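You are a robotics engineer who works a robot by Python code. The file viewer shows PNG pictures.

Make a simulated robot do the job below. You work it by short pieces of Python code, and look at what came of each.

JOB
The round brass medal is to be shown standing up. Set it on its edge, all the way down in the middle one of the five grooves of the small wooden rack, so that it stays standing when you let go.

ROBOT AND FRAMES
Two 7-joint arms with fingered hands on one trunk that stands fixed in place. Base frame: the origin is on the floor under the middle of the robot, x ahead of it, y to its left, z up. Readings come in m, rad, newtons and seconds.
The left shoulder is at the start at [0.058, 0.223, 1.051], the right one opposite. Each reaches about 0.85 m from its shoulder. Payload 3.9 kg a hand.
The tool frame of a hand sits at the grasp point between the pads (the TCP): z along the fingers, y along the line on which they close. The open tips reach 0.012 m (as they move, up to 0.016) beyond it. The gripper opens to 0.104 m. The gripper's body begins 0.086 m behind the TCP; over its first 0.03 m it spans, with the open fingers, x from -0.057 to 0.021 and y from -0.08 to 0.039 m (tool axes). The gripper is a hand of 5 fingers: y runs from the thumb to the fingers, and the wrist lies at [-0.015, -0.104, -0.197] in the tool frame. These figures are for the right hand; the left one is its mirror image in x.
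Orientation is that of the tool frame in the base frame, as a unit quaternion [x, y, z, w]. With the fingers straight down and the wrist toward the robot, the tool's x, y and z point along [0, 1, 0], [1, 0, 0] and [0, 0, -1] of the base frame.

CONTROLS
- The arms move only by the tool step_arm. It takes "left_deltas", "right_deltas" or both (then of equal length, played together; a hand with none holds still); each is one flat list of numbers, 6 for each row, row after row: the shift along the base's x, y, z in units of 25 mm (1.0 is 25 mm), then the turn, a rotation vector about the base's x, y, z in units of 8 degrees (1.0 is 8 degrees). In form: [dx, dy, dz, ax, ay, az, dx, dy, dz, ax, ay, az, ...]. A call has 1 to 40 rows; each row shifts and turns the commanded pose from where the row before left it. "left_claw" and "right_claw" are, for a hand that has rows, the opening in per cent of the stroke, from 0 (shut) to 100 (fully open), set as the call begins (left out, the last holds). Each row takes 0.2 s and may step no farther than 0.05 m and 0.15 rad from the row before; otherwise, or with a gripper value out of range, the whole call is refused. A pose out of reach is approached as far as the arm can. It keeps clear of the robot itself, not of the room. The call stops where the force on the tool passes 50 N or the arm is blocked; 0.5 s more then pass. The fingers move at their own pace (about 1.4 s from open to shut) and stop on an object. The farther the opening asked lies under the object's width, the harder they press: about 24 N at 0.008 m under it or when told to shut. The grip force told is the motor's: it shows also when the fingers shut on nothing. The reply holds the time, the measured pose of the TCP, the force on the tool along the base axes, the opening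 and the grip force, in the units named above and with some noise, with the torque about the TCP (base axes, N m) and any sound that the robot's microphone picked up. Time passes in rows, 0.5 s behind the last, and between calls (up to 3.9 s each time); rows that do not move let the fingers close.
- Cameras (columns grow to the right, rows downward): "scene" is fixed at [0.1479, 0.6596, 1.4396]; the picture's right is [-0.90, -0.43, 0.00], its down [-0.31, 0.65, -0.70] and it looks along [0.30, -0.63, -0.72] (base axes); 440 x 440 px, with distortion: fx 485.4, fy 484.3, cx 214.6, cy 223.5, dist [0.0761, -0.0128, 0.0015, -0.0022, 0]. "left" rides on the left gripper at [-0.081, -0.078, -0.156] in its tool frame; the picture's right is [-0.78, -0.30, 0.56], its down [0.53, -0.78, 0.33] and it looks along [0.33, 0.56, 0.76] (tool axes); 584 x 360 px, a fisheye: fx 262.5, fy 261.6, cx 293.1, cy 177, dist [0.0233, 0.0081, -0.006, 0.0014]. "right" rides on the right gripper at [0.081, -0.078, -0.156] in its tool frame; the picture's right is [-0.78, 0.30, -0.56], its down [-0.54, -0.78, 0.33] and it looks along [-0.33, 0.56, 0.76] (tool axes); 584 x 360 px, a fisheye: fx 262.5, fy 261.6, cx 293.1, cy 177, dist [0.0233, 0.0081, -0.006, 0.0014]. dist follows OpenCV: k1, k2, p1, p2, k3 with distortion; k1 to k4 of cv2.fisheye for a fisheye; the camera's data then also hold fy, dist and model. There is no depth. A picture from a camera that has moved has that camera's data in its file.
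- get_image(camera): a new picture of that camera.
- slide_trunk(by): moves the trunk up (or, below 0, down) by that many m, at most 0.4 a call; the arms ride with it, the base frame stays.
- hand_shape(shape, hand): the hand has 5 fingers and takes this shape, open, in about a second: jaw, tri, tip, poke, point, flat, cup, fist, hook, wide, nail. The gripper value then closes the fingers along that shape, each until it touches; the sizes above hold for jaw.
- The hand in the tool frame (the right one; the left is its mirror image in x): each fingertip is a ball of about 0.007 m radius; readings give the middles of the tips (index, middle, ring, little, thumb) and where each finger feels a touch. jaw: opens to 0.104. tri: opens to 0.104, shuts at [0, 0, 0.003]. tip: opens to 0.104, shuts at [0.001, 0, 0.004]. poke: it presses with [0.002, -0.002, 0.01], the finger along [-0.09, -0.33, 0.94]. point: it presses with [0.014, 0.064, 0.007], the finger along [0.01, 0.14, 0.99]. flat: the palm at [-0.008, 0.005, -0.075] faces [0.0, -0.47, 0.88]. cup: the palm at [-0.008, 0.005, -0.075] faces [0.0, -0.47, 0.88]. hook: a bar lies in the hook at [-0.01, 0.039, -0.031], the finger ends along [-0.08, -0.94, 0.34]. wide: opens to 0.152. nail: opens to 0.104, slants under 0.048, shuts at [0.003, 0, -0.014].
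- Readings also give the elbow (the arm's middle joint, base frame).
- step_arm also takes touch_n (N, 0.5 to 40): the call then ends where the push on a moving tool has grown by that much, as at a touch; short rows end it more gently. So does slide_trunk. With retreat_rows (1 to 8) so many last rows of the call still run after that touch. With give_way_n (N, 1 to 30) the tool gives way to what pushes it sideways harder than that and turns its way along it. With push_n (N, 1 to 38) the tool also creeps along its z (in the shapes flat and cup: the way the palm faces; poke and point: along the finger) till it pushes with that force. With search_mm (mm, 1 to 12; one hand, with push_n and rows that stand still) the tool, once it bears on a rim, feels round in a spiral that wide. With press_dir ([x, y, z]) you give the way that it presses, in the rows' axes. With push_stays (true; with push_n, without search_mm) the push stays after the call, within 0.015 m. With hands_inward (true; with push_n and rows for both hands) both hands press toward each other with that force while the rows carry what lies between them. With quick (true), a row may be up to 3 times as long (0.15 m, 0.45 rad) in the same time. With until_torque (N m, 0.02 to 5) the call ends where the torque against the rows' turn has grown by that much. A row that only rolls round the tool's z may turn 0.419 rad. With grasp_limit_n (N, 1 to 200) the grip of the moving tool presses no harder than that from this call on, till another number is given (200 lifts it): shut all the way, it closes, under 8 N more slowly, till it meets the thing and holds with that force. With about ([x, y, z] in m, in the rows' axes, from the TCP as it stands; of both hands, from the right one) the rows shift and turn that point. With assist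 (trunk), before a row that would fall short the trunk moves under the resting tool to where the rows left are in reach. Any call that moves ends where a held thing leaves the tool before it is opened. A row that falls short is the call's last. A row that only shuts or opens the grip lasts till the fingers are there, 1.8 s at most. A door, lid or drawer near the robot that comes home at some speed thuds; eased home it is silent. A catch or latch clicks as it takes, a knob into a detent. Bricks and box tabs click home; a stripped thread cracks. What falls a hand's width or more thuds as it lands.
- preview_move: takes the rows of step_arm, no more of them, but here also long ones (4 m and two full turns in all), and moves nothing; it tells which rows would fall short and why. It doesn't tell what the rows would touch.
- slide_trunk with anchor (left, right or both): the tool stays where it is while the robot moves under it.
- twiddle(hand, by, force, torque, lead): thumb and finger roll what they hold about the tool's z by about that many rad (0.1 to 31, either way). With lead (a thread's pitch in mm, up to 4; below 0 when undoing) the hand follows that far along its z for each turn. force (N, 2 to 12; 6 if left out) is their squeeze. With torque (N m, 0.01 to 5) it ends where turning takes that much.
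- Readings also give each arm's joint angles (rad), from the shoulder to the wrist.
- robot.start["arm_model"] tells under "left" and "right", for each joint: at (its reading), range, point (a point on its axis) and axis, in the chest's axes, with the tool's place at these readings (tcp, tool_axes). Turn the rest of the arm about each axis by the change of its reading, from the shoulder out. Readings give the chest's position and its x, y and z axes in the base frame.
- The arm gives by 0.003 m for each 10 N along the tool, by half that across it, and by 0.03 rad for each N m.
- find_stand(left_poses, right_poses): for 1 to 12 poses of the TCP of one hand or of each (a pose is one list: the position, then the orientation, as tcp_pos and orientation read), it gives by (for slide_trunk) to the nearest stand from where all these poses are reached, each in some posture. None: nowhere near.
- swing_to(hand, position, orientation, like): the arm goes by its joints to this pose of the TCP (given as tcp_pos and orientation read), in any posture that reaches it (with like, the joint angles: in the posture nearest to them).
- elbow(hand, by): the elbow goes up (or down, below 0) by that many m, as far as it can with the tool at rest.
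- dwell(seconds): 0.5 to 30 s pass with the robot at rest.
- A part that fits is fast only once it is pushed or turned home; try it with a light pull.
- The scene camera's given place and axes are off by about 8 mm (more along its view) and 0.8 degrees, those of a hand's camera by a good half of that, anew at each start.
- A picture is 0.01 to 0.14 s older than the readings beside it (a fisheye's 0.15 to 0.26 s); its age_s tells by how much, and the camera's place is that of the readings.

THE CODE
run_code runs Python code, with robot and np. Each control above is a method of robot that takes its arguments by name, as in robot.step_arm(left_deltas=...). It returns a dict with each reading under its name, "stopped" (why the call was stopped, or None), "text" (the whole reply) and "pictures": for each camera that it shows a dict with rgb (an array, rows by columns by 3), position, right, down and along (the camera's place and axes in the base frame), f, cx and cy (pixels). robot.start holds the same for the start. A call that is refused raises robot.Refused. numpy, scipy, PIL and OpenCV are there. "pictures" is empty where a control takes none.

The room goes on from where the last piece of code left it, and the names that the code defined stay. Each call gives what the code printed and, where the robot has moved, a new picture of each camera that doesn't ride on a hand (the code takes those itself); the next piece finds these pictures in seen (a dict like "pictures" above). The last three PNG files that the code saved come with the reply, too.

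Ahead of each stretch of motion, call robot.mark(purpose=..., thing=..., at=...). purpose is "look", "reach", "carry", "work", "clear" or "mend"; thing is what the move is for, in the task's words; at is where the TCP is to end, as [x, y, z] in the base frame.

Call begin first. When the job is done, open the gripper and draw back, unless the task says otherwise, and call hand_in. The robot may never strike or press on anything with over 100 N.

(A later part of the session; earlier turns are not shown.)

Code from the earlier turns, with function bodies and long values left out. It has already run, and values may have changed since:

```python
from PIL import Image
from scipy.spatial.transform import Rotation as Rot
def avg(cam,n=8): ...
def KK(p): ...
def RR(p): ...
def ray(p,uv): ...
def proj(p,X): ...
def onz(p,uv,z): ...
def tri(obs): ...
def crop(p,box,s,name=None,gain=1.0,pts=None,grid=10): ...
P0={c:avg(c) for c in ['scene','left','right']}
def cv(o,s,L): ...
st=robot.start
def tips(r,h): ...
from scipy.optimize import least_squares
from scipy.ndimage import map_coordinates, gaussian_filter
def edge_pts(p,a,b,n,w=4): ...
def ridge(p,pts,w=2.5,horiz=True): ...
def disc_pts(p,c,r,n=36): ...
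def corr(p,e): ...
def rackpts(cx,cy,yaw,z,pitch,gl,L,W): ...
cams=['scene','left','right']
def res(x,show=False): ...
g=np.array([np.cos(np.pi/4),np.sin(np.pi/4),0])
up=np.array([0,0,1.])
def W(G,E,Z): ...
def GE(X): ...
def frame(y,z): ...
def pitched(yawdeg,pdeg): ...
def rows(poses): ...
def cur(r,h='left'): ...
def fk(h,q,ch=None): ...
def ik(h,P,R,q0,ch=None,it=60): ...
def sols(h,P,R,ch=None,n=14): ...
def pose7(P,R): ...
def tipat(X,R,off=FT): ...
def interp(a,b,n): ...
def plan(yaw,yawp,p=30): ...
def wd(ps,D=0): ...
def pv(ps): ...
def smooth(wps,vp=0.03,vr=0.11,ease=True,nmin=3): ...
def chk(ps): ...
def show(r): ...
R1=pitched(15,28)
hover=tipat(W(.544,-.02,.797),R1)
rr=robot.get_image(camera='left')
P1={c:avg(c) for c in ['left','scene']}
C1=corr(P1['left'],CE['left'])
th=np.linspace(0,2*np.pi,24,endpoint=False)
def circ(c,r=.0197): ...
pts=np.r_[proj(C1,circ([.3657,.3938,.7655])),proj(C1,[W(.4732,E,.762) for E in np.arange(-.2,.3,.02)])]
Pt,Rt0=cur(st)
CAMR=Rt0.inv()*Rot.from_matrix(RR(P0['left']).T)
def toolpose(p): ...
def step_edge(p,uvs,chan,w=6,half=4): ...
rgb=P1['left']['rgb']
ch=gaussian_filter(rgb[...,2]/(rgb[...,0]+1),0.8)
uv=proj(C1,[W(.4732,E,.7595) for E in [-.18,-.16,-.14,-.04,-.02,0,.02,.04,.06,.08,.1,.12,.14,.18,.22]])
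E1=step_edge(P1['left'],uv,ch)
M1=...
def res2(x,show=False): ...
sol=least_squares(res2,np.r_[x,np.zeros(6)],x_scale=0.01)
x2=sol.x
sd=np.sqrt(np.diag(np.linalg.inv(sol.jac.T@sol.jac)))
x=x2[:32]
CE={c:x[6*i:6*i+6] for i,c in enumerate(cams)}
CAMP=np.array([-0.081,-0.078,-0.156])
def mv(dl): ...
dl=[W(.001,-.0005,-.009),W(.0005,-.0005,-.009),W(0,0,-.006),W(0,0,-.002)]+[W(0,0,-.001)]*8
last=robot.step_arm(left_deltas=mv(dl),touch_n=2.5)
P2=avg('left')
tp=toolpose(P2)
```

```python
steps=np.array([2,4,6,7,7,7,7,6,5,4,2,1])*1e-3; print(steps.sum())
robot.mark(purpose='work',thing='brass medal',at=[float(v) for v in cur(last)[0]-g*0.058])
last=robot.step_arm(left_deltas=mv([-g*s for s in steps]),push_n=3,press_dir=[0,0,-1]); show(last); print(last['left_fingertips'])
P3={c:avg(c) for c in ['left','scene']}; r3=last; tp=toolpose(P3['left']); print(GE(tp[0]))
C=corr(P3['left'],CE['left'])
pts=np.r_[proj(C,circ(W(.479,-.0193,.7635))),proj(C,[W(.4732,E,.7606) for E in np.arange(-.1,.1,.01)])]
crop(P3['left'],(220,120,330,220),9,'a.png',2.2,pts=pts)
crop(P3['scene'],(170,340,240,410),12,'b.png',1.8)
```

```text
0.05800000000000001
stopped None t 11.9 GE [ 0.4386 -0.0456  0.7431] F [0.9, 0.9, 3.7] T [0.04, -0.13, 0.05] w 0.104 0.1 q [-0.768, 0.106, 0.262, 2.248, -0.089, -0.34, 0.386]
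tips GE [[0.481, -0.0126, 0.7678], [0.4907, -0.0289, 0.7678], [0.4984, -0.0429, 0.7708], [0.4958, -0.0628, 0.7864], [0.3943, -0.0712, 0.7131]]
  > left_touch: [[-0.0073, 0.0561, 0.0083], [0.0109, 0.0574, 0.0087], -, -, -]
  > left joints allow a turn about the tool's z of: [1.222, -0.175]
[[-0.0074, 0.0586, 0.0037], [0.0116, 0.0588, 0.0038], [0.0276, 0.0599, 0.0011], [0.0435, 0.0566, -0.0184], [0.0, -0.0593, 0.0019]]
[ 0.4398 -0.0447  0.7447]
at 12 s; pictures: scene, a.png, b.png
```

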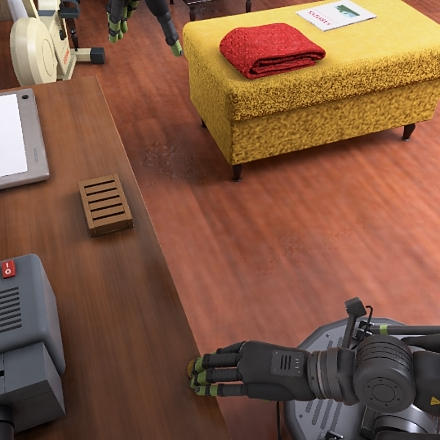

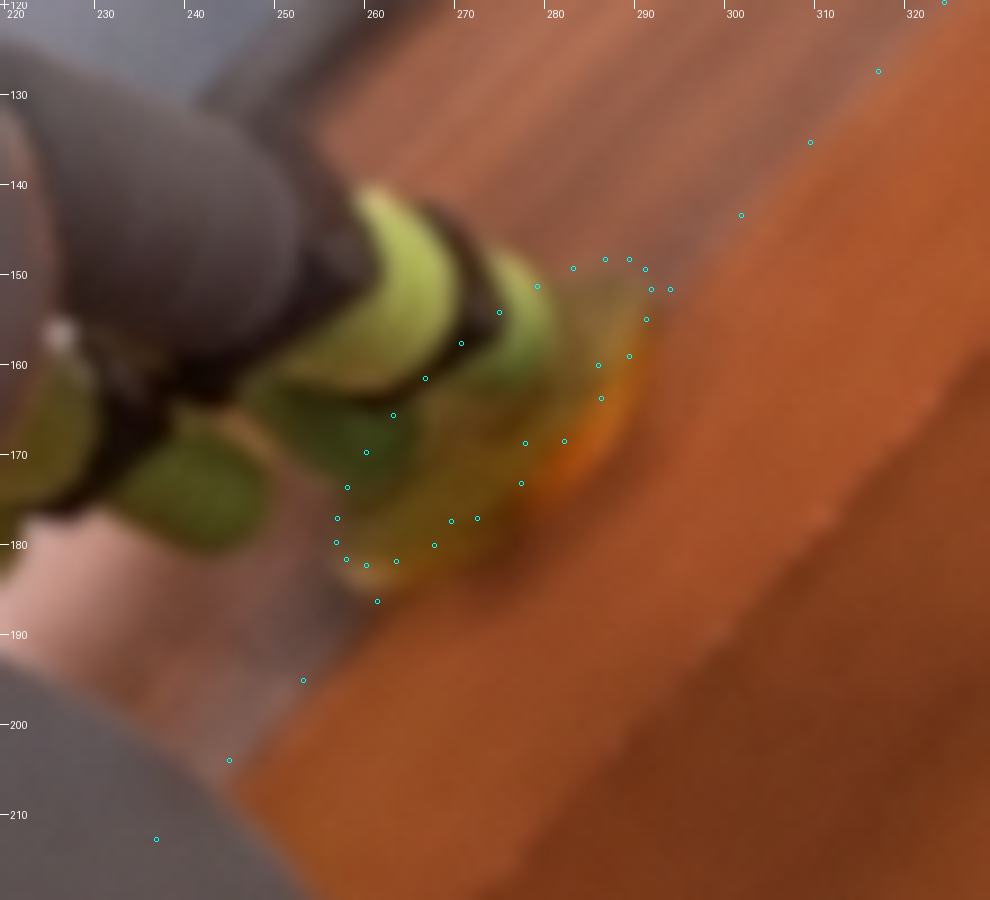

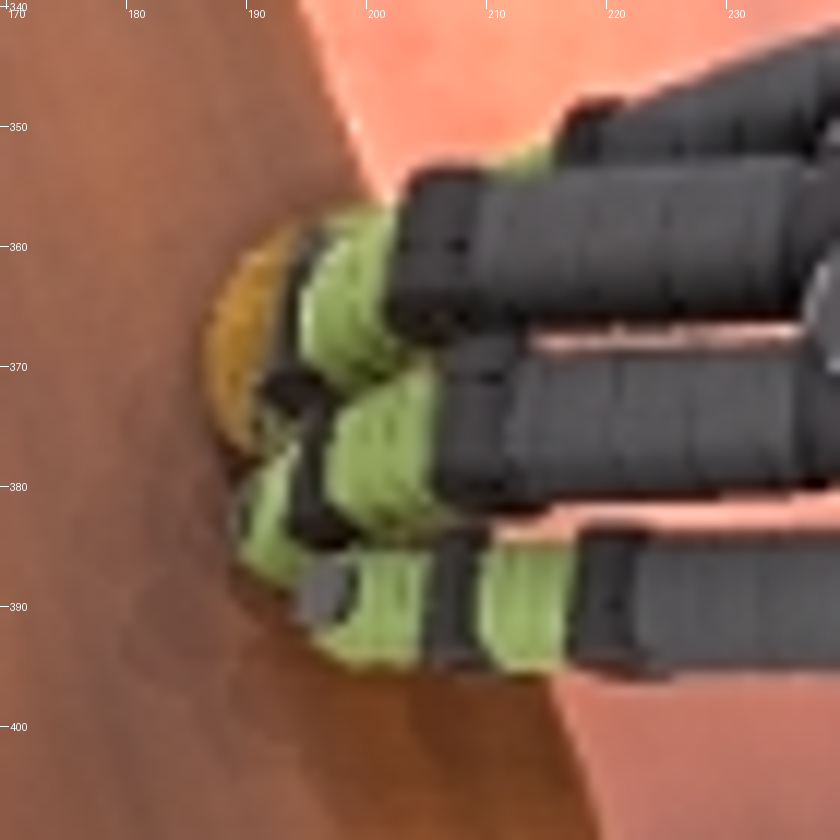

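```python
Cs=corr(P3['scene'],CE['scene'])
rgb=P3['scene']['rgb']; chn=rgb[...,0]+2*rgb[...,1]-2*rgb[...,2]
def radial(chn,c,r0,r1,angs):
    out=[]
    for a in np.radians(angs):
        d=np.array([np.cos(a),np.sin(a)]); o=np.arange(r0,r1,.05)
        pr=map_coordinates(chn,(np.array(c)+o[:,None]*d).T[::-1],order=3)
        out.append(np.array(c)+d*o[np.argmin(np.gradient(pr))])
    return np.array(out)
A=radial(chn,(200.3,369),11,17,np.arange(145,232,6)); XA=GE(onz(Cs,A,.7635))
f=least_squares(lambda c:np.linalg.norm(XA[:,:2]-c,axis=1)-.0198,[.479,-.019]); print('medal now',f.x,f.fun.round(4))
rgb0=P0['scene']['rgb']; A0=radial(rgb0[...,0]+2*rgb0[...,1]-2*rgb0[...,2],(162.7,380.7),11,17,np.arange(145,232,6)); XA0=GE(onz(Cs,A0,.7635))
f0=least_squares(lambda c:np.linalg.norm(XA0[:,:2]-c,axis=1)-.0198,[.537,-.019]); print('medal before',f0.x)
uv=proj(Cs,[W(.4732,E,.7606) for E in [.02,.03,.04,.05,.06,.08]]); Ee=step_edge(P3['scene'],uv,rgb[...,0],3,3); print('edge',GE(onz(Cs,Ee,.7606))[:,0])
uv=proj(Cs,[W(.4732,E,.7606) for E in [-.04,-.03,-.02,-.01,0,.01]]); Ee=step_edge(P0['scene'],uv,rgb0[...,0],3,3); print('edge0',GE(onz(Cs,Ee,.7606))[:,0])
```

```text
medal now [ 0.4805 -0.0202] [-0.      0.0002  0.0001 -0.0001 -0.0002 -0.0001  0.0002  0.0001 -0.0004  0.0001 -0.0001 -0.      0.0003 -0.     -0.    ]
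medal before [ 0.537 -0.019]
edge [0.4732 0.4732 0.4734 0.473  0.4734 0.4732]
edge0 [0.4732 0.4732 0.4732 0.4732 0.4732 0.473 ]
at 12 s; pictures: none, as the robot has not moved
```

```python
robot.mark(purpose='work',thing='brass medal',at=[float(v) for v in cur(last)[0]-g*0.003])
last=robot.step_arm(left_deltas=mv([-g*s for s in (.0012,.0012,.0007)]),push_n=3,press_dir=[0,0,-1]); show(last)
P4={c:avg(c) for c in ['left','scene']}; tp=toolpose(P4['left']); print(GE(tp[0]))
rgb=P4['scene']['rgb']; chn=rgb[...,0]+2*rgb[...,1]-2*rgb[...,2]
A=radial(chn,(202.3,368.3),11,17,np.arange(145,232,6)); XA=GE(onz(Cs,A,.7635))
f=least_squares(lambda c:np.linalg.norm(XA[:,:2]-c,axis=1)-.0198,[.479,-.019]); print('medal now',f.x,f.fun.round(4))
crop(P4['scene'],(170,340,240,410),12,'b.png',1.8,pts=A)
```

```text
stopped None t 12.8 GE [ 0.4369 -0.045   0.7441] F [0.6, -0.4, 1.7] T [0.05, -0.12, 0.06] w 0.1037 0.1 q [-0.773, 0.099, 0.26, 2.251, -0.093, -0.339, 0.382]
tips GE [[0.48, -0.0128, 0.769], [0.4889, -0.0277, 0.77], [0.4967, -0.0422, 0.7717], [0.4941, -0.062, 0.7873], [0.3925, -0.0707, 0.7142]]
  > left_touch: [[-0.0052, 0.0559, 0.0078], [0.0108, 0.0561, 0.0095], -, -, -]
  > left joints allow a turn about the tool's z of: [1.222, -0.175]
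[ 0.4376 -0.0452  0.7446]
medal now [ 0.4779 -0.0204] [ 0.0005  0.0002 -0.0001 -0.0002 -0.     -0.      0.0001 -0.0001 -0.0004 -0.0002 -0.0002  0.      0.0001  0.0002  0.0005]
at 13 s; pictures: scene, b.png
```

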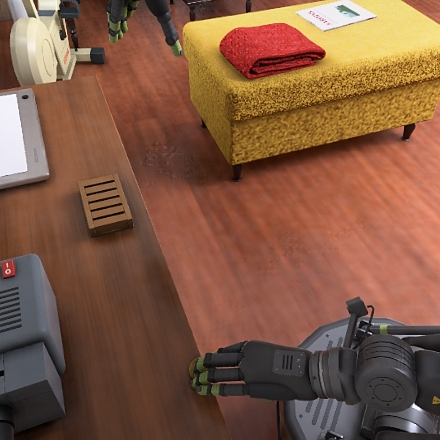

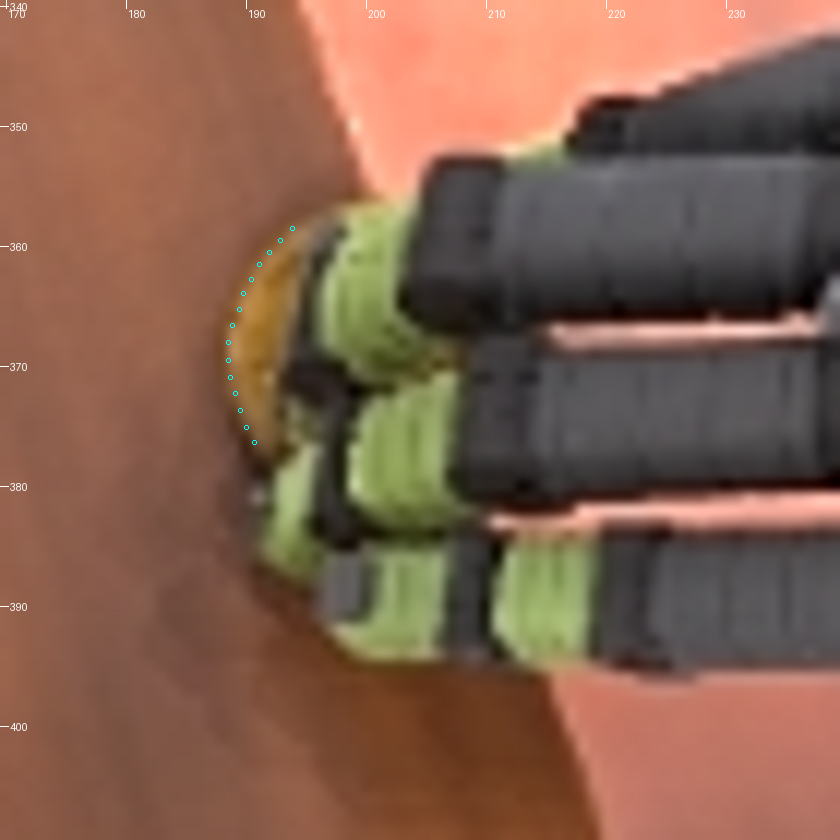

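```python
MED=W(.4779,-.0204,.762)
def pinchpose(yaw,back=0,z=.763,Gth=.4647,med=None):
    med=MED if med is None else med
    R=pitched(yaw,90); X,Y,Z=R.as_matrix().T
    Gt=Gth-0.003*(Z@g); a=(med@g-Gt-0.002*(X@g))/(Z@g)
    P=med-a*Z-0.002*X-back*Z; P[2]=z
    return (P,R)
c=(toolpose(P4['left'])[0],R1)
for yawp in (30,25,20,15):
    pre=pinchpose(yawp,0.025)
    ps=[c,(c[0]+.003*up,R1)]+smooth([(c[0]+.003*up,R1),(c[0]+.011*up,pitched(14.5,30)),tipat(W(.475,-.026,.797),pitched(13,52)),pre],vr=0.12)[1:]
    fut=[pinchpose(yawp),(W(.455,-.015,.80),pre[1])]; fut+=smooth([fut[-1],(W(.48,.10,.87),pitched(-5,55)),(W(.548,.371,.85),pitched(-45,0))],vp=.1,vr=.25,ease=False)[1:]+[(W(.548,.371,.80),pitched(-45,0))]
    t=pv(ps+fut); print(yawp,chk(ps),t)
    if t=='every row is in reach': break
for P,R in ps: print(GE(P+R.apply(np.array(st['left_fingertips'])))[[0,1,4]].round(3).tolist())
```

```text
30 (np.float64(0.007999474882346614), 0.11442217736719543, 13) every row is in reach
[[0.48, -0.014, 0.769], [0.49, -0.028, 0.768], [0.393, -0.071, 0.715]]
[[0.48, -0.014, 0.772], [0.49, -0.028, 0.771], [0.393, -0.071, 0.718]]
[[0.479, -0.014, 0.782], [0.489, -0.028, 0.781], [0.394, -0.071, 0.724]]
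[[0.477, -0.014, 0.786], [0.487, -0.028, 0.785], [0.397, -0.07, 0.72]]
[[0.474, -0.016, 0.79], [0.485, -0.029, 0.79], [0.402, -0.068, 0.714]]
[[0.471, -0.018, 0.794], [0.482, -0.031, 0.794], [0.407, -0.065, 0.708]]
[[0.468, -0.02, 0.798], [0.479, -0.034, 0.799], [0.412, -0.061, 0.704]]
[[0.465, -0.022, 0.802], [0.475, -0.036, 0.803], [0.417, -0.057, 0.701]]
[[0.461, -0.023, 0.806], [0.471, -0.038, 0.807], [0.422, -0.052, 0.7]]
[[0.457, -0.024, 0.81], [0.465, -0.039, 0.811], [0.426, -0.047, 0.699]]
[[0.451, -0.024, 0.814], [0.459, -0.04, 0.815], [0.43, -0.041, 0.699]]
[[0.446, -0.024, 0.817], [0.453, -0.04, 0.818], [0.435, -0.035, 0.701]]
[[0.441, -0.023, 0.82], [0.447, -0.039, 0.821], [0.438, -0.031, 0.703]]
[[0.439, -0.023, 0.821], [0.445, -0.039, 0.822], [0.439, -0.029, 0.704]]
at 13 s; pictures: scene
```

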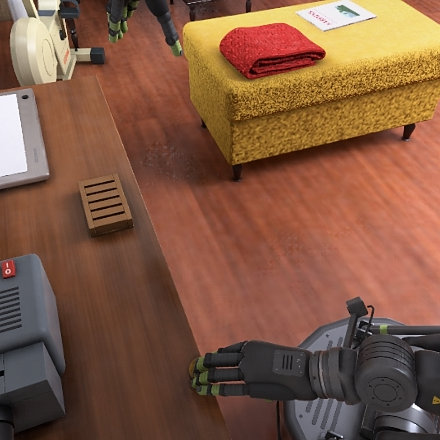

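```python
robot.mark(purpose='reach',thing='brass medal',at=[float(v) for v in pinchpose(30)[0]])
last=robot.step_arm(left_deltas=rows(ps)); show(last)
P5={c:avg(c) for c in ['left','scene']}; r5=last; tp=toolpose(P5['left']); print(GE(tp[0]),GE(pre[0]),(tp[1]*pre[1].inv()).as_rotvec())
C=corr(P5['left'],CE['left'])
pts=np.r_[proj(C,circ(W(.4779,-.0204,.7606))),proj(C,[W(.4732,E,.7606) for E in np.arange(-.1,.1,.01)])]
crop(P5['left'],(0,0,584,360),2,'c.png',1.6,grid=40)
crop(P5['left'],(240,160,360,270),8,'a.png',2.2,pts=pts)
crop(P5['scene'],(170,330,260,410),10,'b.png',1.8)
```

```text
stopped None t 16.4 GE [ 0.4375 -0.0286  0.7604] F [0.0, 0.0, 0.2] T [-0.02, 0.02, 0.02] w 0.1033 0.1 q [-0.438, -0.073, 0.159, 1.396, 0.288, 1.349, -0.276]
tips GE [[0.4392, -0.0215, 0.8193], [0.4445, -0.038, 0.8193], [0.4457, -0.0547, 0.8204], [0.4309, -0.0752, 0.8172], [0.4393, -0.0284, 0.7011]]
  > left joints allow a turn about the tool's z of: [4.887, -0.524]
[ 0.4366 -0.0283  0.7611] [ 0.4377 -0.0291  0.763 ] [0.0006 0.0019 0.0026]
at 16 s; pictures: scene, c.png, a.png, b.png
```

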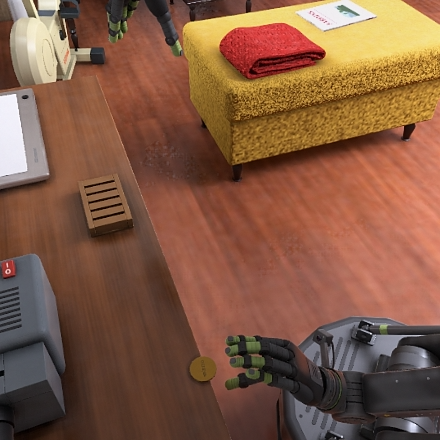

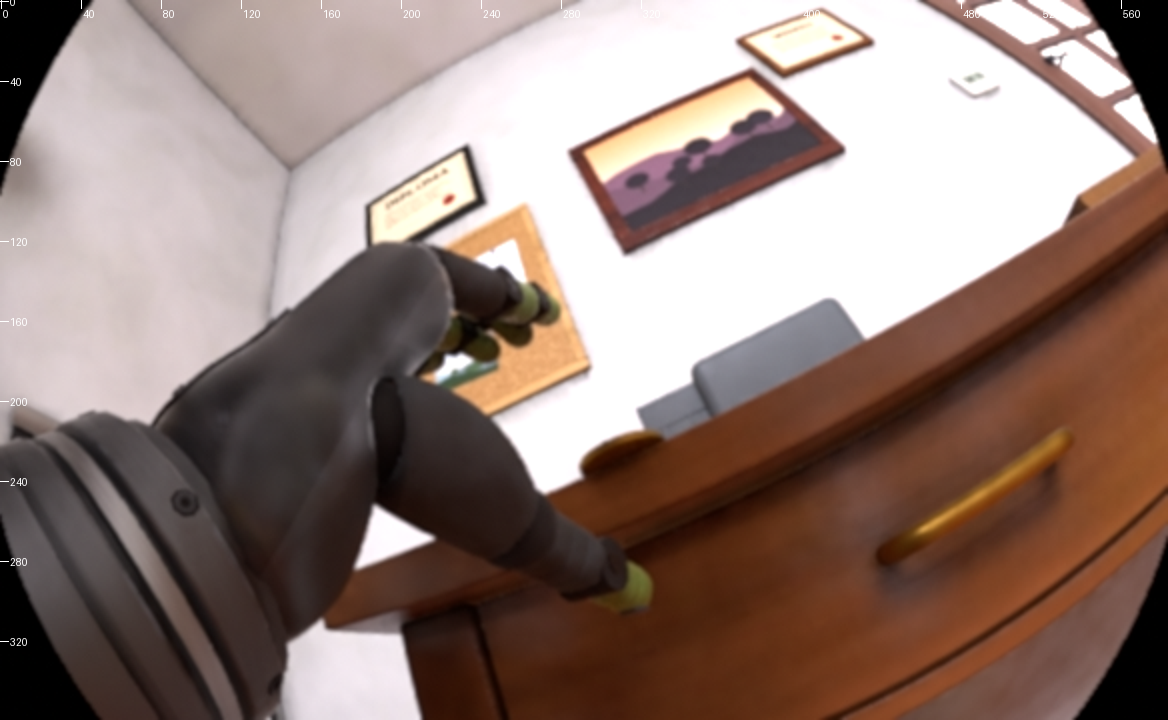

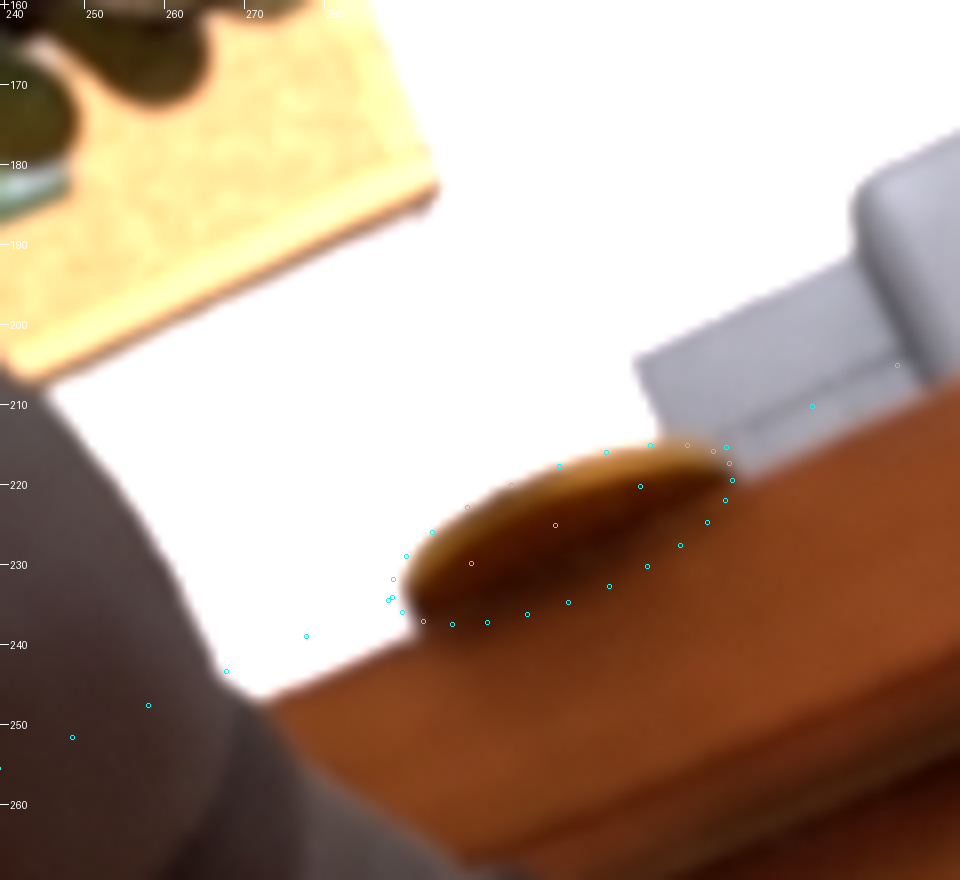

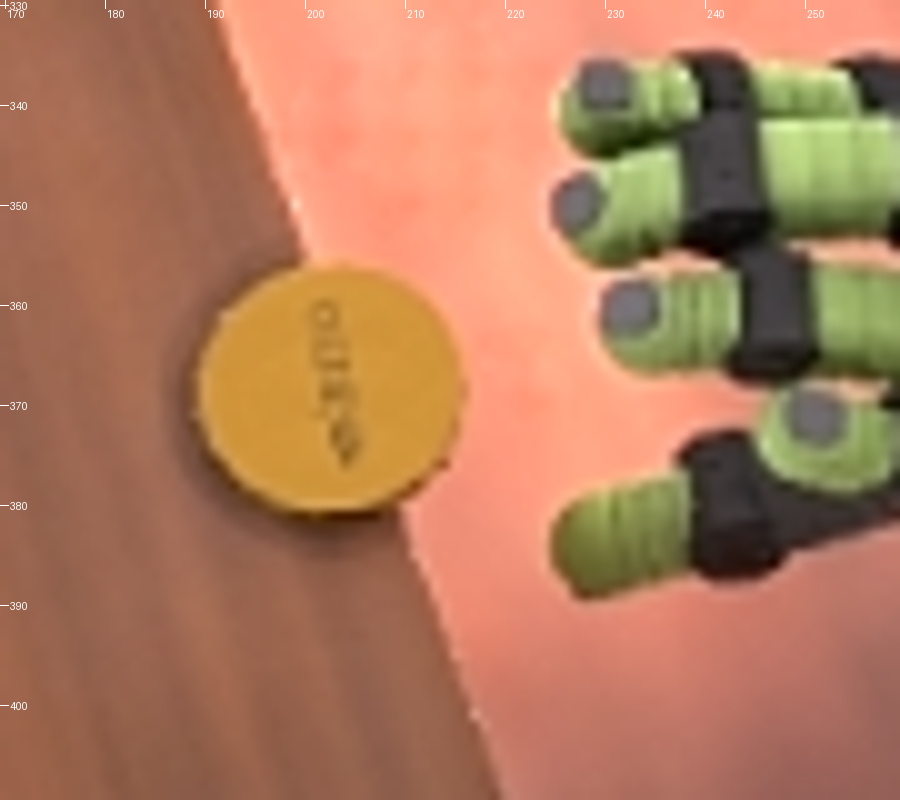

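```python
tp5=toolpose(P5['left']); T5=tp5[0]+tp5[1].apply(np.array(r5['left_fingertips'])); print(r5['left_fingertips'])
Cs=corr(P5['scene'],CE['scene']); C=corr(P5['left'],CE['left'])
def ballpts(p,X,r=.007,n=14):
    d=X-p['position'];d/=np.linalg.norm(d);a=np.cross(d,[0.3,0.1,1]);a/=np.linalg.norm(a);b=np.cross(d,a);t=np.linspace(0,2*np.pi,n,endpoint=False)
    return proj(p,X+r*(np.cos(t)[:,None]*a+np.sin(t)[:,None]*b))
crop(P5['scene'],(180,330,260,395),12,'b.png',1.6,pts=np.vstack([ballpts(Cs,X) for X in T5]+[proj(Cs,circ(W(.4779,-.0204,.7635)))]))
a=crop(P5['left'],(225,135,295,190),10,None,1.3,pts=np.vstack([ballpts(C,X) for X in T5[:3]]))
b=crop(P5['left'],(280,270,350,320),10,None,2.5,pts=ballpts(C,T5[4]))
im=Image.new('RGB',(1400,550));im.paste(a,(0,0));im.paste(b,(700,0));im.save('c.png')
crop(P5['left'],(282,205,342,248),16,'a.png',1.25)
```

```text
[[-0.0062, 0.0589, 0.0035], [0.0111, 0.0589, 0.0043], [0.0276, 0.0599, 0.0011], [0.0435, 0.0566, -0.0184], [0.0, -0.0593, 0.0019]]
at 16 s; pictures: b.png, c.png, a.png
```

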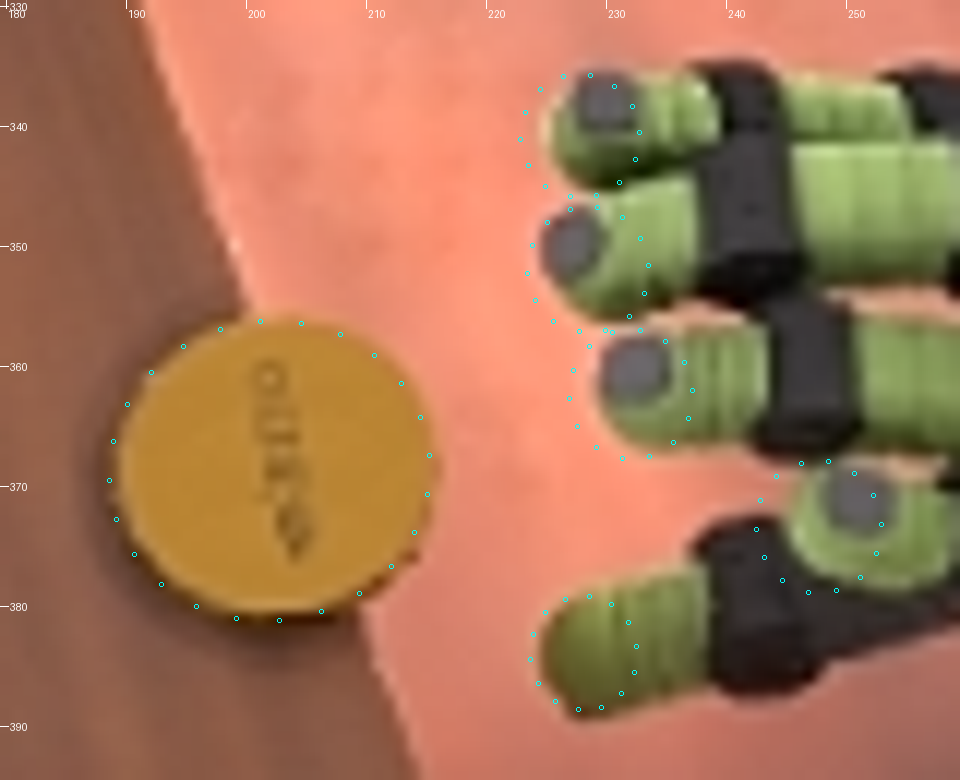

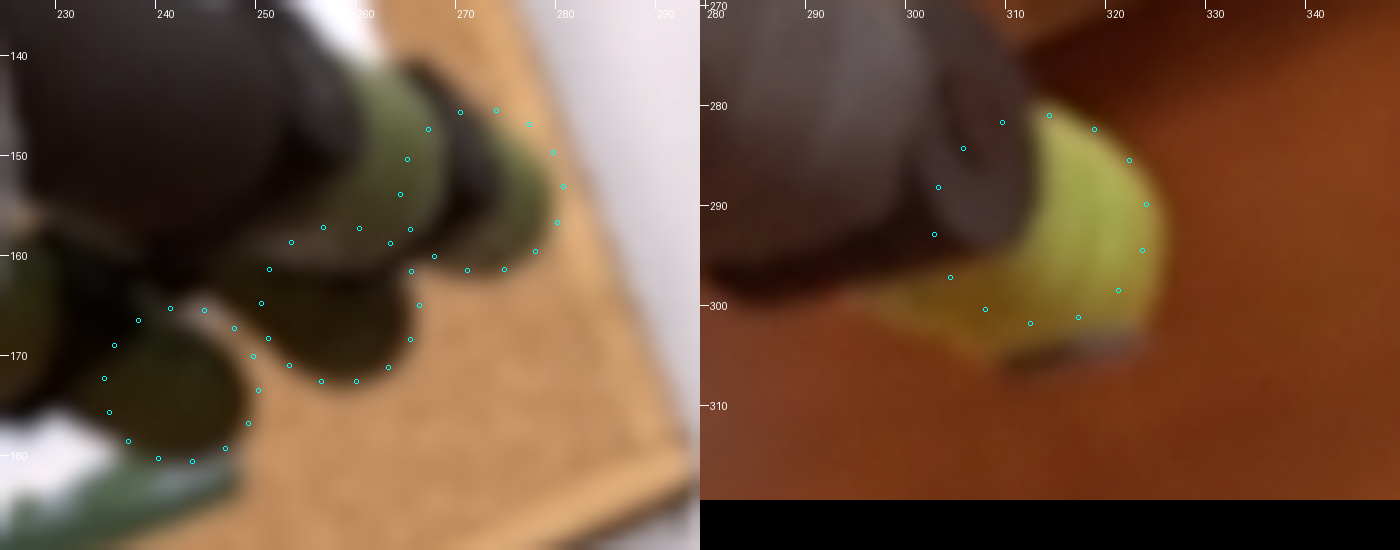

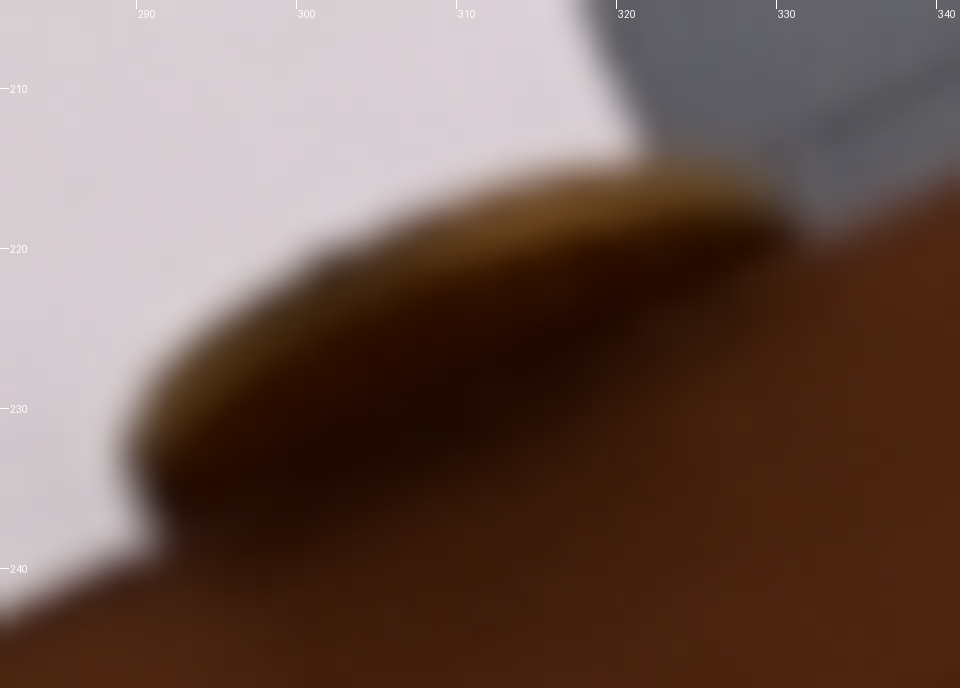

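```python
MED=W(.4775,-.0204,.761)
pp=pinchpose(30,0.0,z=.762,Gth=.4647); near=pinchpose(30,0.002,z=.762,Gth=.4647); print(GE(pp[0]))
d=near[0]-tp5[0]
fr=np.array([.05,.12,.18,.22,.22,.15,.06])
robot.mark(purpose='reach',thing='brass medal',at=[float(v) for v in pp[0]])
last=robot.step_arm(left_deltas=mv([d*f_ for f_ in fr]),left_claw=18); show(last); print(last['left_fingertips'])
P6={c:avg(c) for c in ['left','scene']}; r6=last; tp6=toolpose(P6['left']); print(GE(tp6[0]),GE(near[0]),(tp6[1]*near[1].inv()).as_rotvec())
T6=tp6[0]+tp6[1].apply(np.array(r6['left_fingertips'])); print(GE(T6))
C=corr(P6['left'],CE['left'])
pts=np.vstack([proj(C,circ(W(.4775,-.0204,.7595))),proj(C,[W(.4732,E,.7595) for E in np.arange(-.1,.1,.01)]),ballpts(C,T6[4]),ballpts(C,T6[0])])
crop(P6['left'],(250,175,350,270),10,'a.png',1.8,pts=pts)
crop(P6['scene'],(180,330,260,395),12,'b.png',1.6,pts=np.vstack([ballpts(Cs,X) for X in T6]))
```

```text
[ 0.4618 -0.0225  0.762 ]
stopped None t 18.3 GE [ 0.4607 -0.0252  0.7627] F [1.1, 0.3, 0.8] T [-0.02, 0.02, 0.0] w 0.02 0.1 q [-0.405, 0.091, -0.009, 1.386, 0.508, 1.37, -0.417]
tips GE [[0.463, -0.0178, 0.7778], [0.4677, -0.0349, 0.7803], [0.4673, -0.0511, 0.78], [0.4603, -0.0699, 0.7819], [0.4626, -0.0243, 0.7469]]
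  > left joints allow a turn about the tool's z of: [4.887, -1.396]
[[-0.0065, 0.0151, 0.0041], [0.0112, 0.0176, 0.0043], [0.0268, 0.0172, -0.0003], [0.0431, 0.019, -0.0119], [-0.0005, -0.0158, 0.0021]]
[ 0.4603 -0.023   0.7636] [ 0.4599 -0.0231  0.762 ] [0.002  0.0011 0.0016]
[[ 0.4626 -0.0156  0.7787]
 [ 0.4674 -0.0326  0.7812]
 [ 0.4669 -0.0489  0.7809]
 [ 0.4599 -0.0676  0.7827]
 [ 0.4622 -0.022   0.7478]]
at 18 s; pictures: scene, a.png, b.png
```

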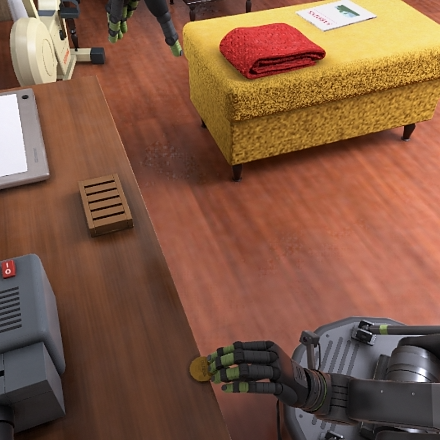

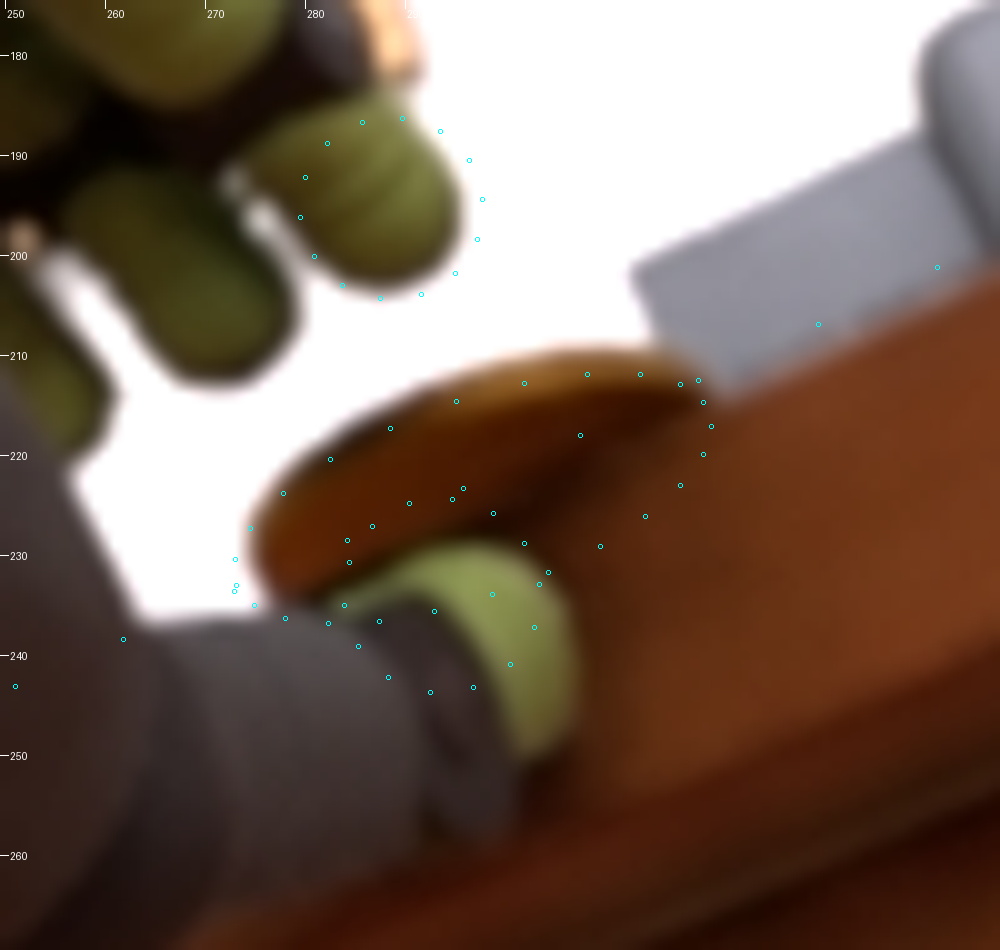

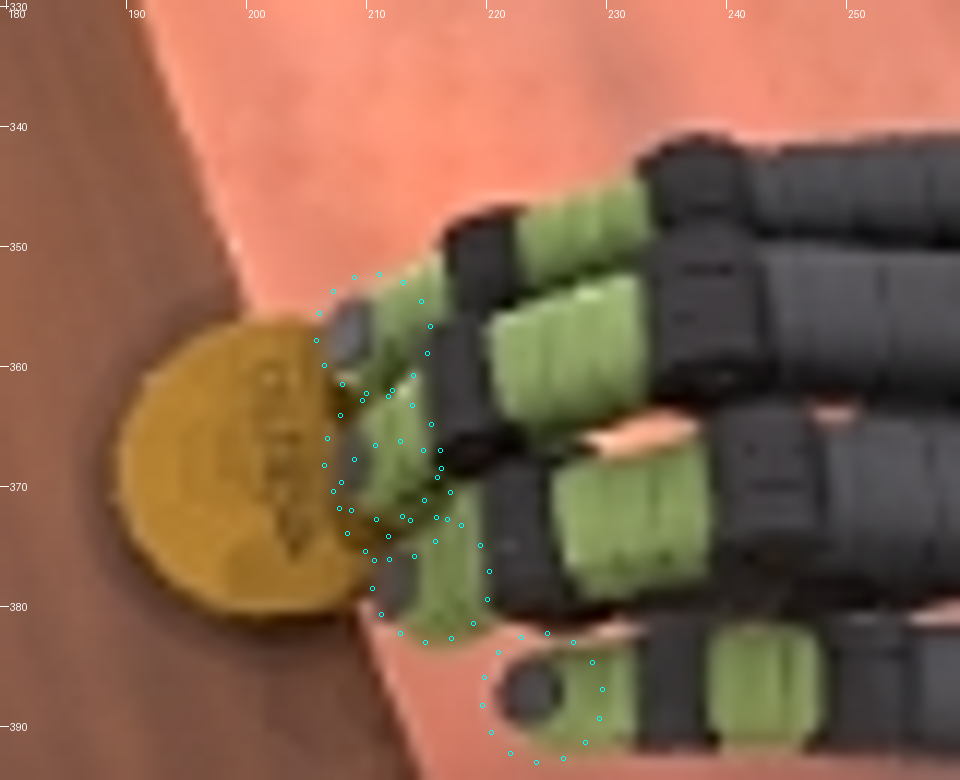

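```python
d=W(.0023,.0007,-.0015)
robot.mark(purpose='reach',thing='brass medal',at=[float(v) for v in tp6[0]+d])
last=robot.step_arm(left_deltas=mv([d*.6,d*.4]),touch_n=4); show(last)
if not last['stopped']:
    last=robot.step_arm(left_deltas=mv([np.zeros(3)]*3),left_claw=0); show(last); print(last['left_fingertips'])
P7={c:avg(c) for c in ['left','scene']}; r7=last; tp7=toolpose(P7['left']); print(GE(tp7[0]))
crop(P7['left'],(250,175,350,270),10,'a.png',1.8)
crop(P7['scene'],(180,330,260,395),12,'b.png',1.6)
```

```text
stopped stopped in row 2 (left hand): the force on the tool changed by as much as was asked; the commanded pose now lies on the row's line, as far along as the tool got t 19.4 GE [ 0.4619 -0.0252  0.7622] F [-0.7, -1.7, -0.9] T [0.01, 0.02, 0.01] w 0.0192 0.2 q [-0.401, 0.124, -0.051, 1.382, 0.555, 1.386, -0.447]
tips GE [[0.4647, -0.018, 0.7786], [0.469, -0.0348, 0.7798], [0.4686, -0.0511, 0.7795], [0.4616, -0.0698, 0.7814], [0.4645, -0.0242, 0.7455]]
  > left_touch: [-, -, -, -, [0.0057, -0.0195, 0.011]]
  > left joints allow a turn about the tool's z of: [5.236, -1.571]
  > stopped in row 2 (left hand): the force on the tool changed by as much as was asked; the commanded pose now lies on the row's line, as far along as the tool got
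[ 0.4616 -0.0233  0.7618]
at 19 s; pictures: scene, a.png, b.png
```

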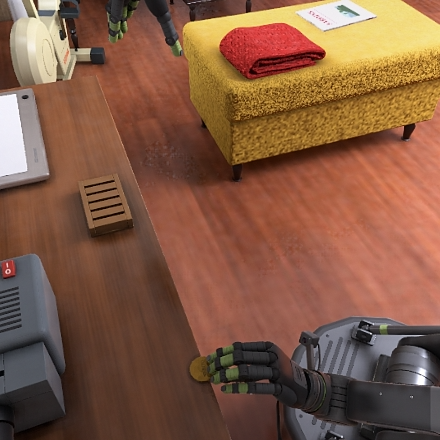

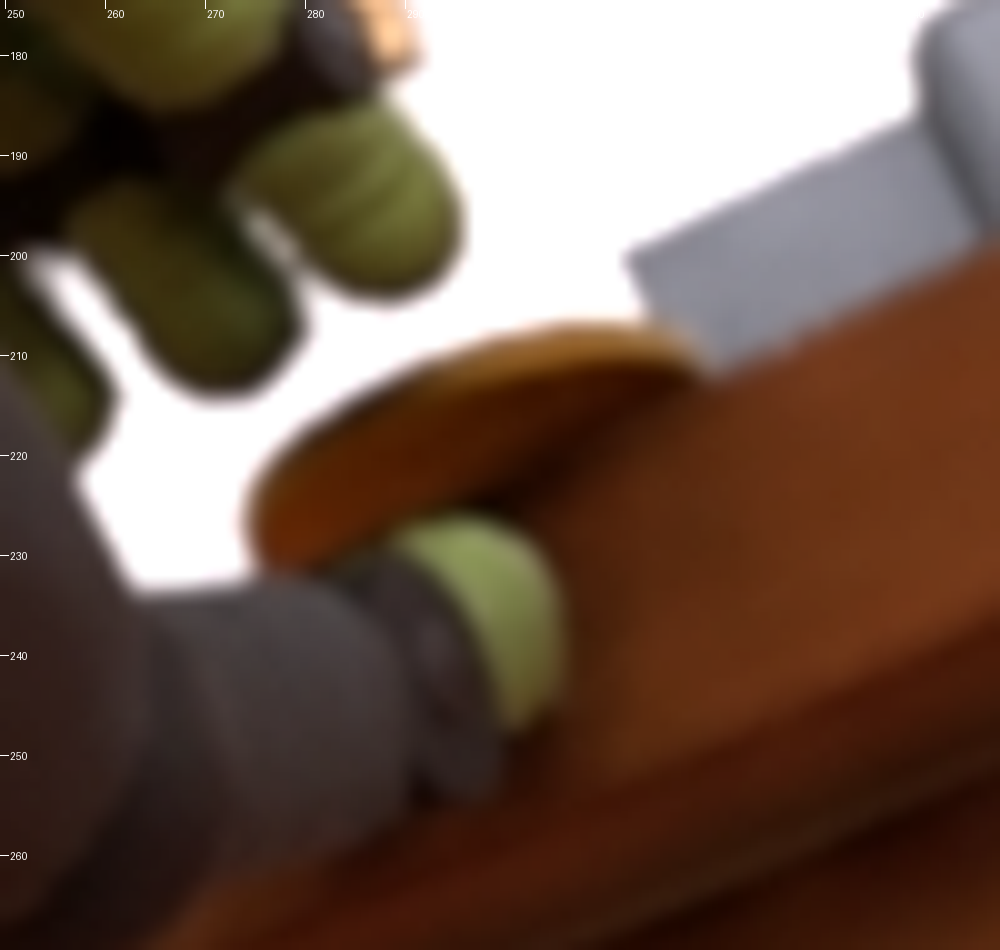

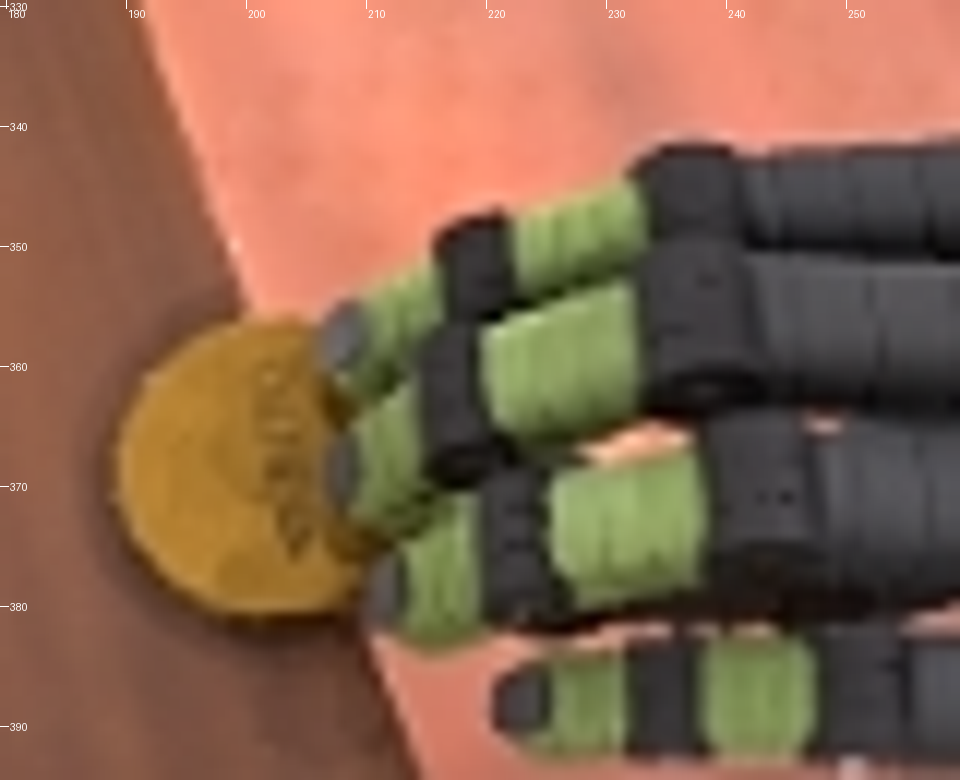

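```python
d=W(-.0012,.0003,0)
last=robot.step_arm(left_deltas=mv([d])); show(last)
if 'left_touch' not in last['text'] or np.linalg.norm(last['left_wrist_force'])<1.5:
    last=robot.step_arm(left_deltas=mv([np.zeros(3)]*3),left_claw=0); show(last); print(last['left_fingertips'])
P7={c:avg(c) for c in ['left','scene']}; r7=last; tp7=toolpose(P7['left']); print(GE(tp7[0]))
crop(P7['left'],(250,175,350,270),10,'a.png',1.8)
crop(P7['scene'],(180,330,260,395),12,'b.png',1.6)
```

```text
stopped None t 20.1 GE [ 0.461  -0.0242  0.7617] F [0.1, 0.3, 0.8] T [-0.02, 0.02, 0.0] w 0.0202 0.0 q [-0.4, 0.138, -0.072, 1.381, 0.574, 1.4, -0.459]
tips GE [[0.4638, -0.017, 0.7781], [0.4681, -0.0338, 0.7793], [0.4676, -0.0501, 0.779], [0.4606, -0.0688, 0.7808], [0.4635, -0.0236, 0.7432]]
  > left joints allow a turn about the tool's z of: [5.236, -1.745]
stopped None t 21.8 GE [ 0.4608 -0.0231  0.7621] F [0.7, 0.8, 2.4] T [-0.01, -0.02, 0.02] w 0.0002 24.0 q [-0.4, 0.138, -0.07, 1.381, 0.574, 1.4, -0.459]
tips GE [[0.4613, -0.0105, 0.7676], [0.4679, -0.0325, 0.7704], [0.4679, -0.0487, 0.7648], [0.4594, -0.0663, 0.7652], [0.4622, -0.0213, 0.7559]]
  > left_touch: [[-0.0116, 0.0019, 0.0038], [0.011, 0.0024, 0.004], -, -, [-0.0022, -0.0024, 0.0022]]
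  > left joints allow a turn about the tool's z of: [5.236, -1.745]
[[-0.0121, 0.0055, 0.0037], [0.0109, 0.0083, 0.0044], [0.0266, 0.0026, 0.0003], [0.0414, 0.003, -0.0125], [-0.0014, -0.0062, 0.0018]]
[ 0.4604 -0.024   0.7636]
at 22 s; pictures: scene, a.png, b.png
```

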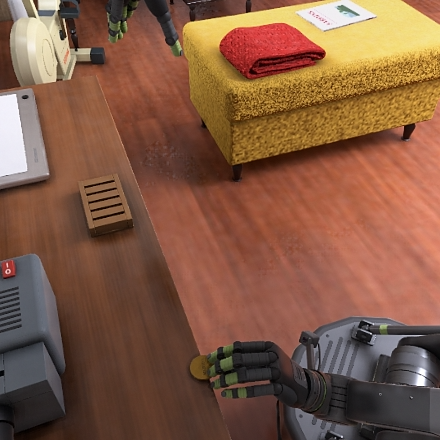

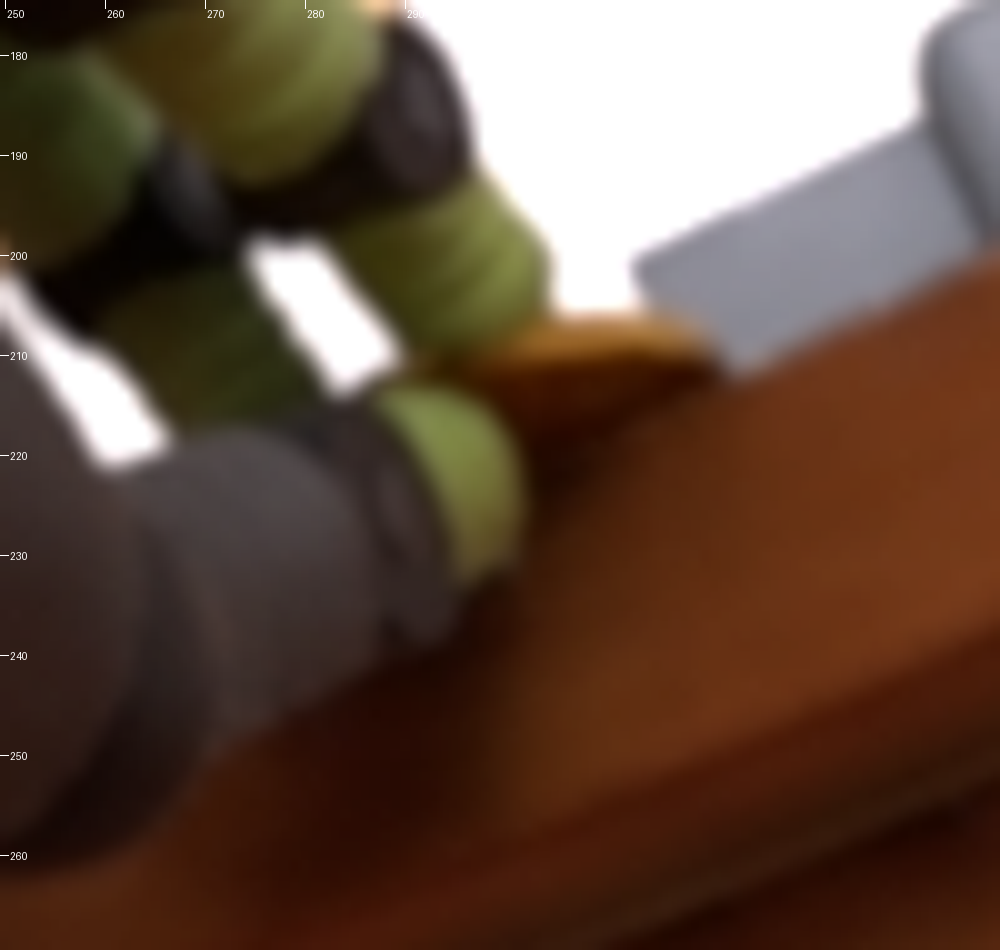

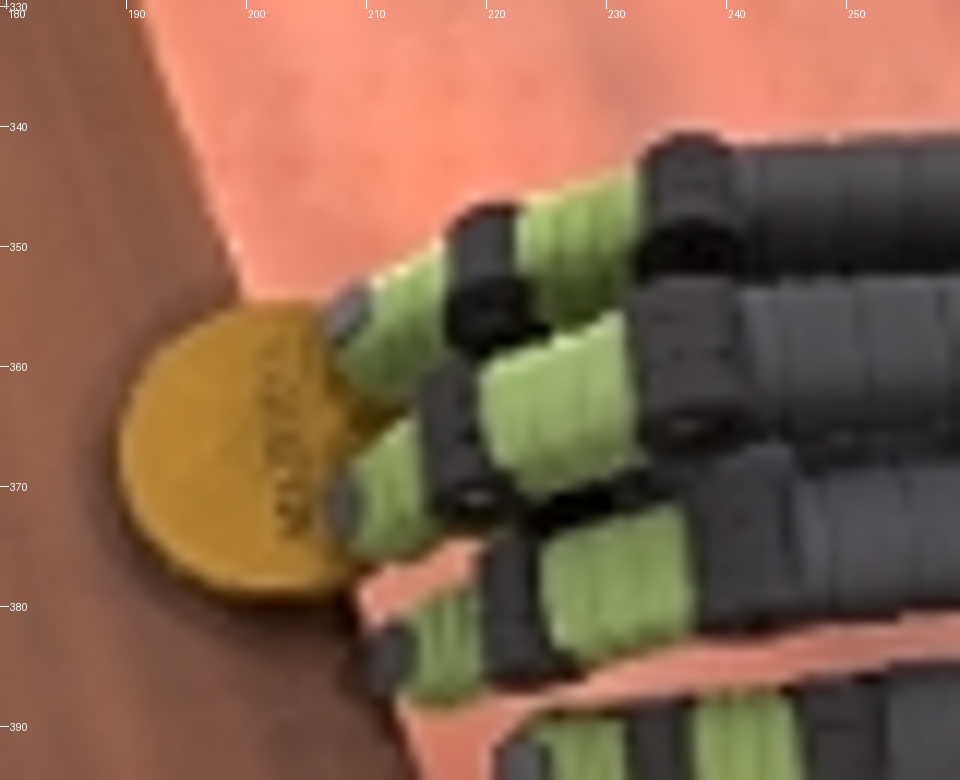

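```python
robot.mark(purpose='carry',thing='brass medal',at=[float(v) for v in W(.548,.372,.80)])
c=(tp7[0],pitched(30,90))
ps=[c,(c[0]+W(-.001,0,.003),c[1]),(c[0]+W(-.002,0,.011),c[1]),(c[0]+W(-.001,.003,.025),pitched(29,88)),(c[0]+W(.005,.008,.042),pitched(27,85)),(c[0]+W(.012,.014,.055),pitched(25,82)),(c[0]+W(.015,.017,.060),pitched(24,80))]
print(pv(ps))
last=robot.step_arm(left_deltas=rows(ps)); show(last); print(last['left_fingertips'])
P8={c:avg(c) for c in ['left','scene']}; r8=last; tp8=toolpose(P8['left']); print(GE(tp8[0]))
crop(P8['left'],(250,175,350,270),10,'a.png',1.8)
u,v=proj(Cs,tp8[0])[0].astype(int); crop(P8['scene'],(u-40,v-35,u+40,v+30),12,'b.png',1.6)
```

```text
every row is in reach
stopped None t 23.5 GE [ 0.4758 -0.0071  0.82  ] F [-0.1, 0.5, -0.4] T [0.0, 0.02, -0.01] w 0.0002 24.0 q [-0.55, 0.281, -0.105, 1.806, 0.799, 1.044, -0.648]
tips GE [[0.4804, -0.0033, 0.827], [0.4845, -0.0151, 0.8256], [0.486, -0.0317, 0.8225], [0.4795, -0.05, 0.8251], [0.4759, -0.0054, 0.8149]]
  > left_touch: [[-0.0029, 0.0033, 0.0033], [0.0081, 0.0015, 0.0029], -, -, [-0.0004, -0.0008, 0.0024]]
  > left joints allow a turn about the tool's z of: [4.538, -1.396]
[[-0.0019, 0.0079, 0.0044], [0.0105, 0.0064, 0.0043], [0.0266, 0.0026, 0.0003], [0.0414, 0.003, -0.0125], [-0.0016, -0.0049, 0.0016]]
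[ 0.4759 -0.0073  0.8209]
at 23 s; pictures: scene, a.png, b.png
```

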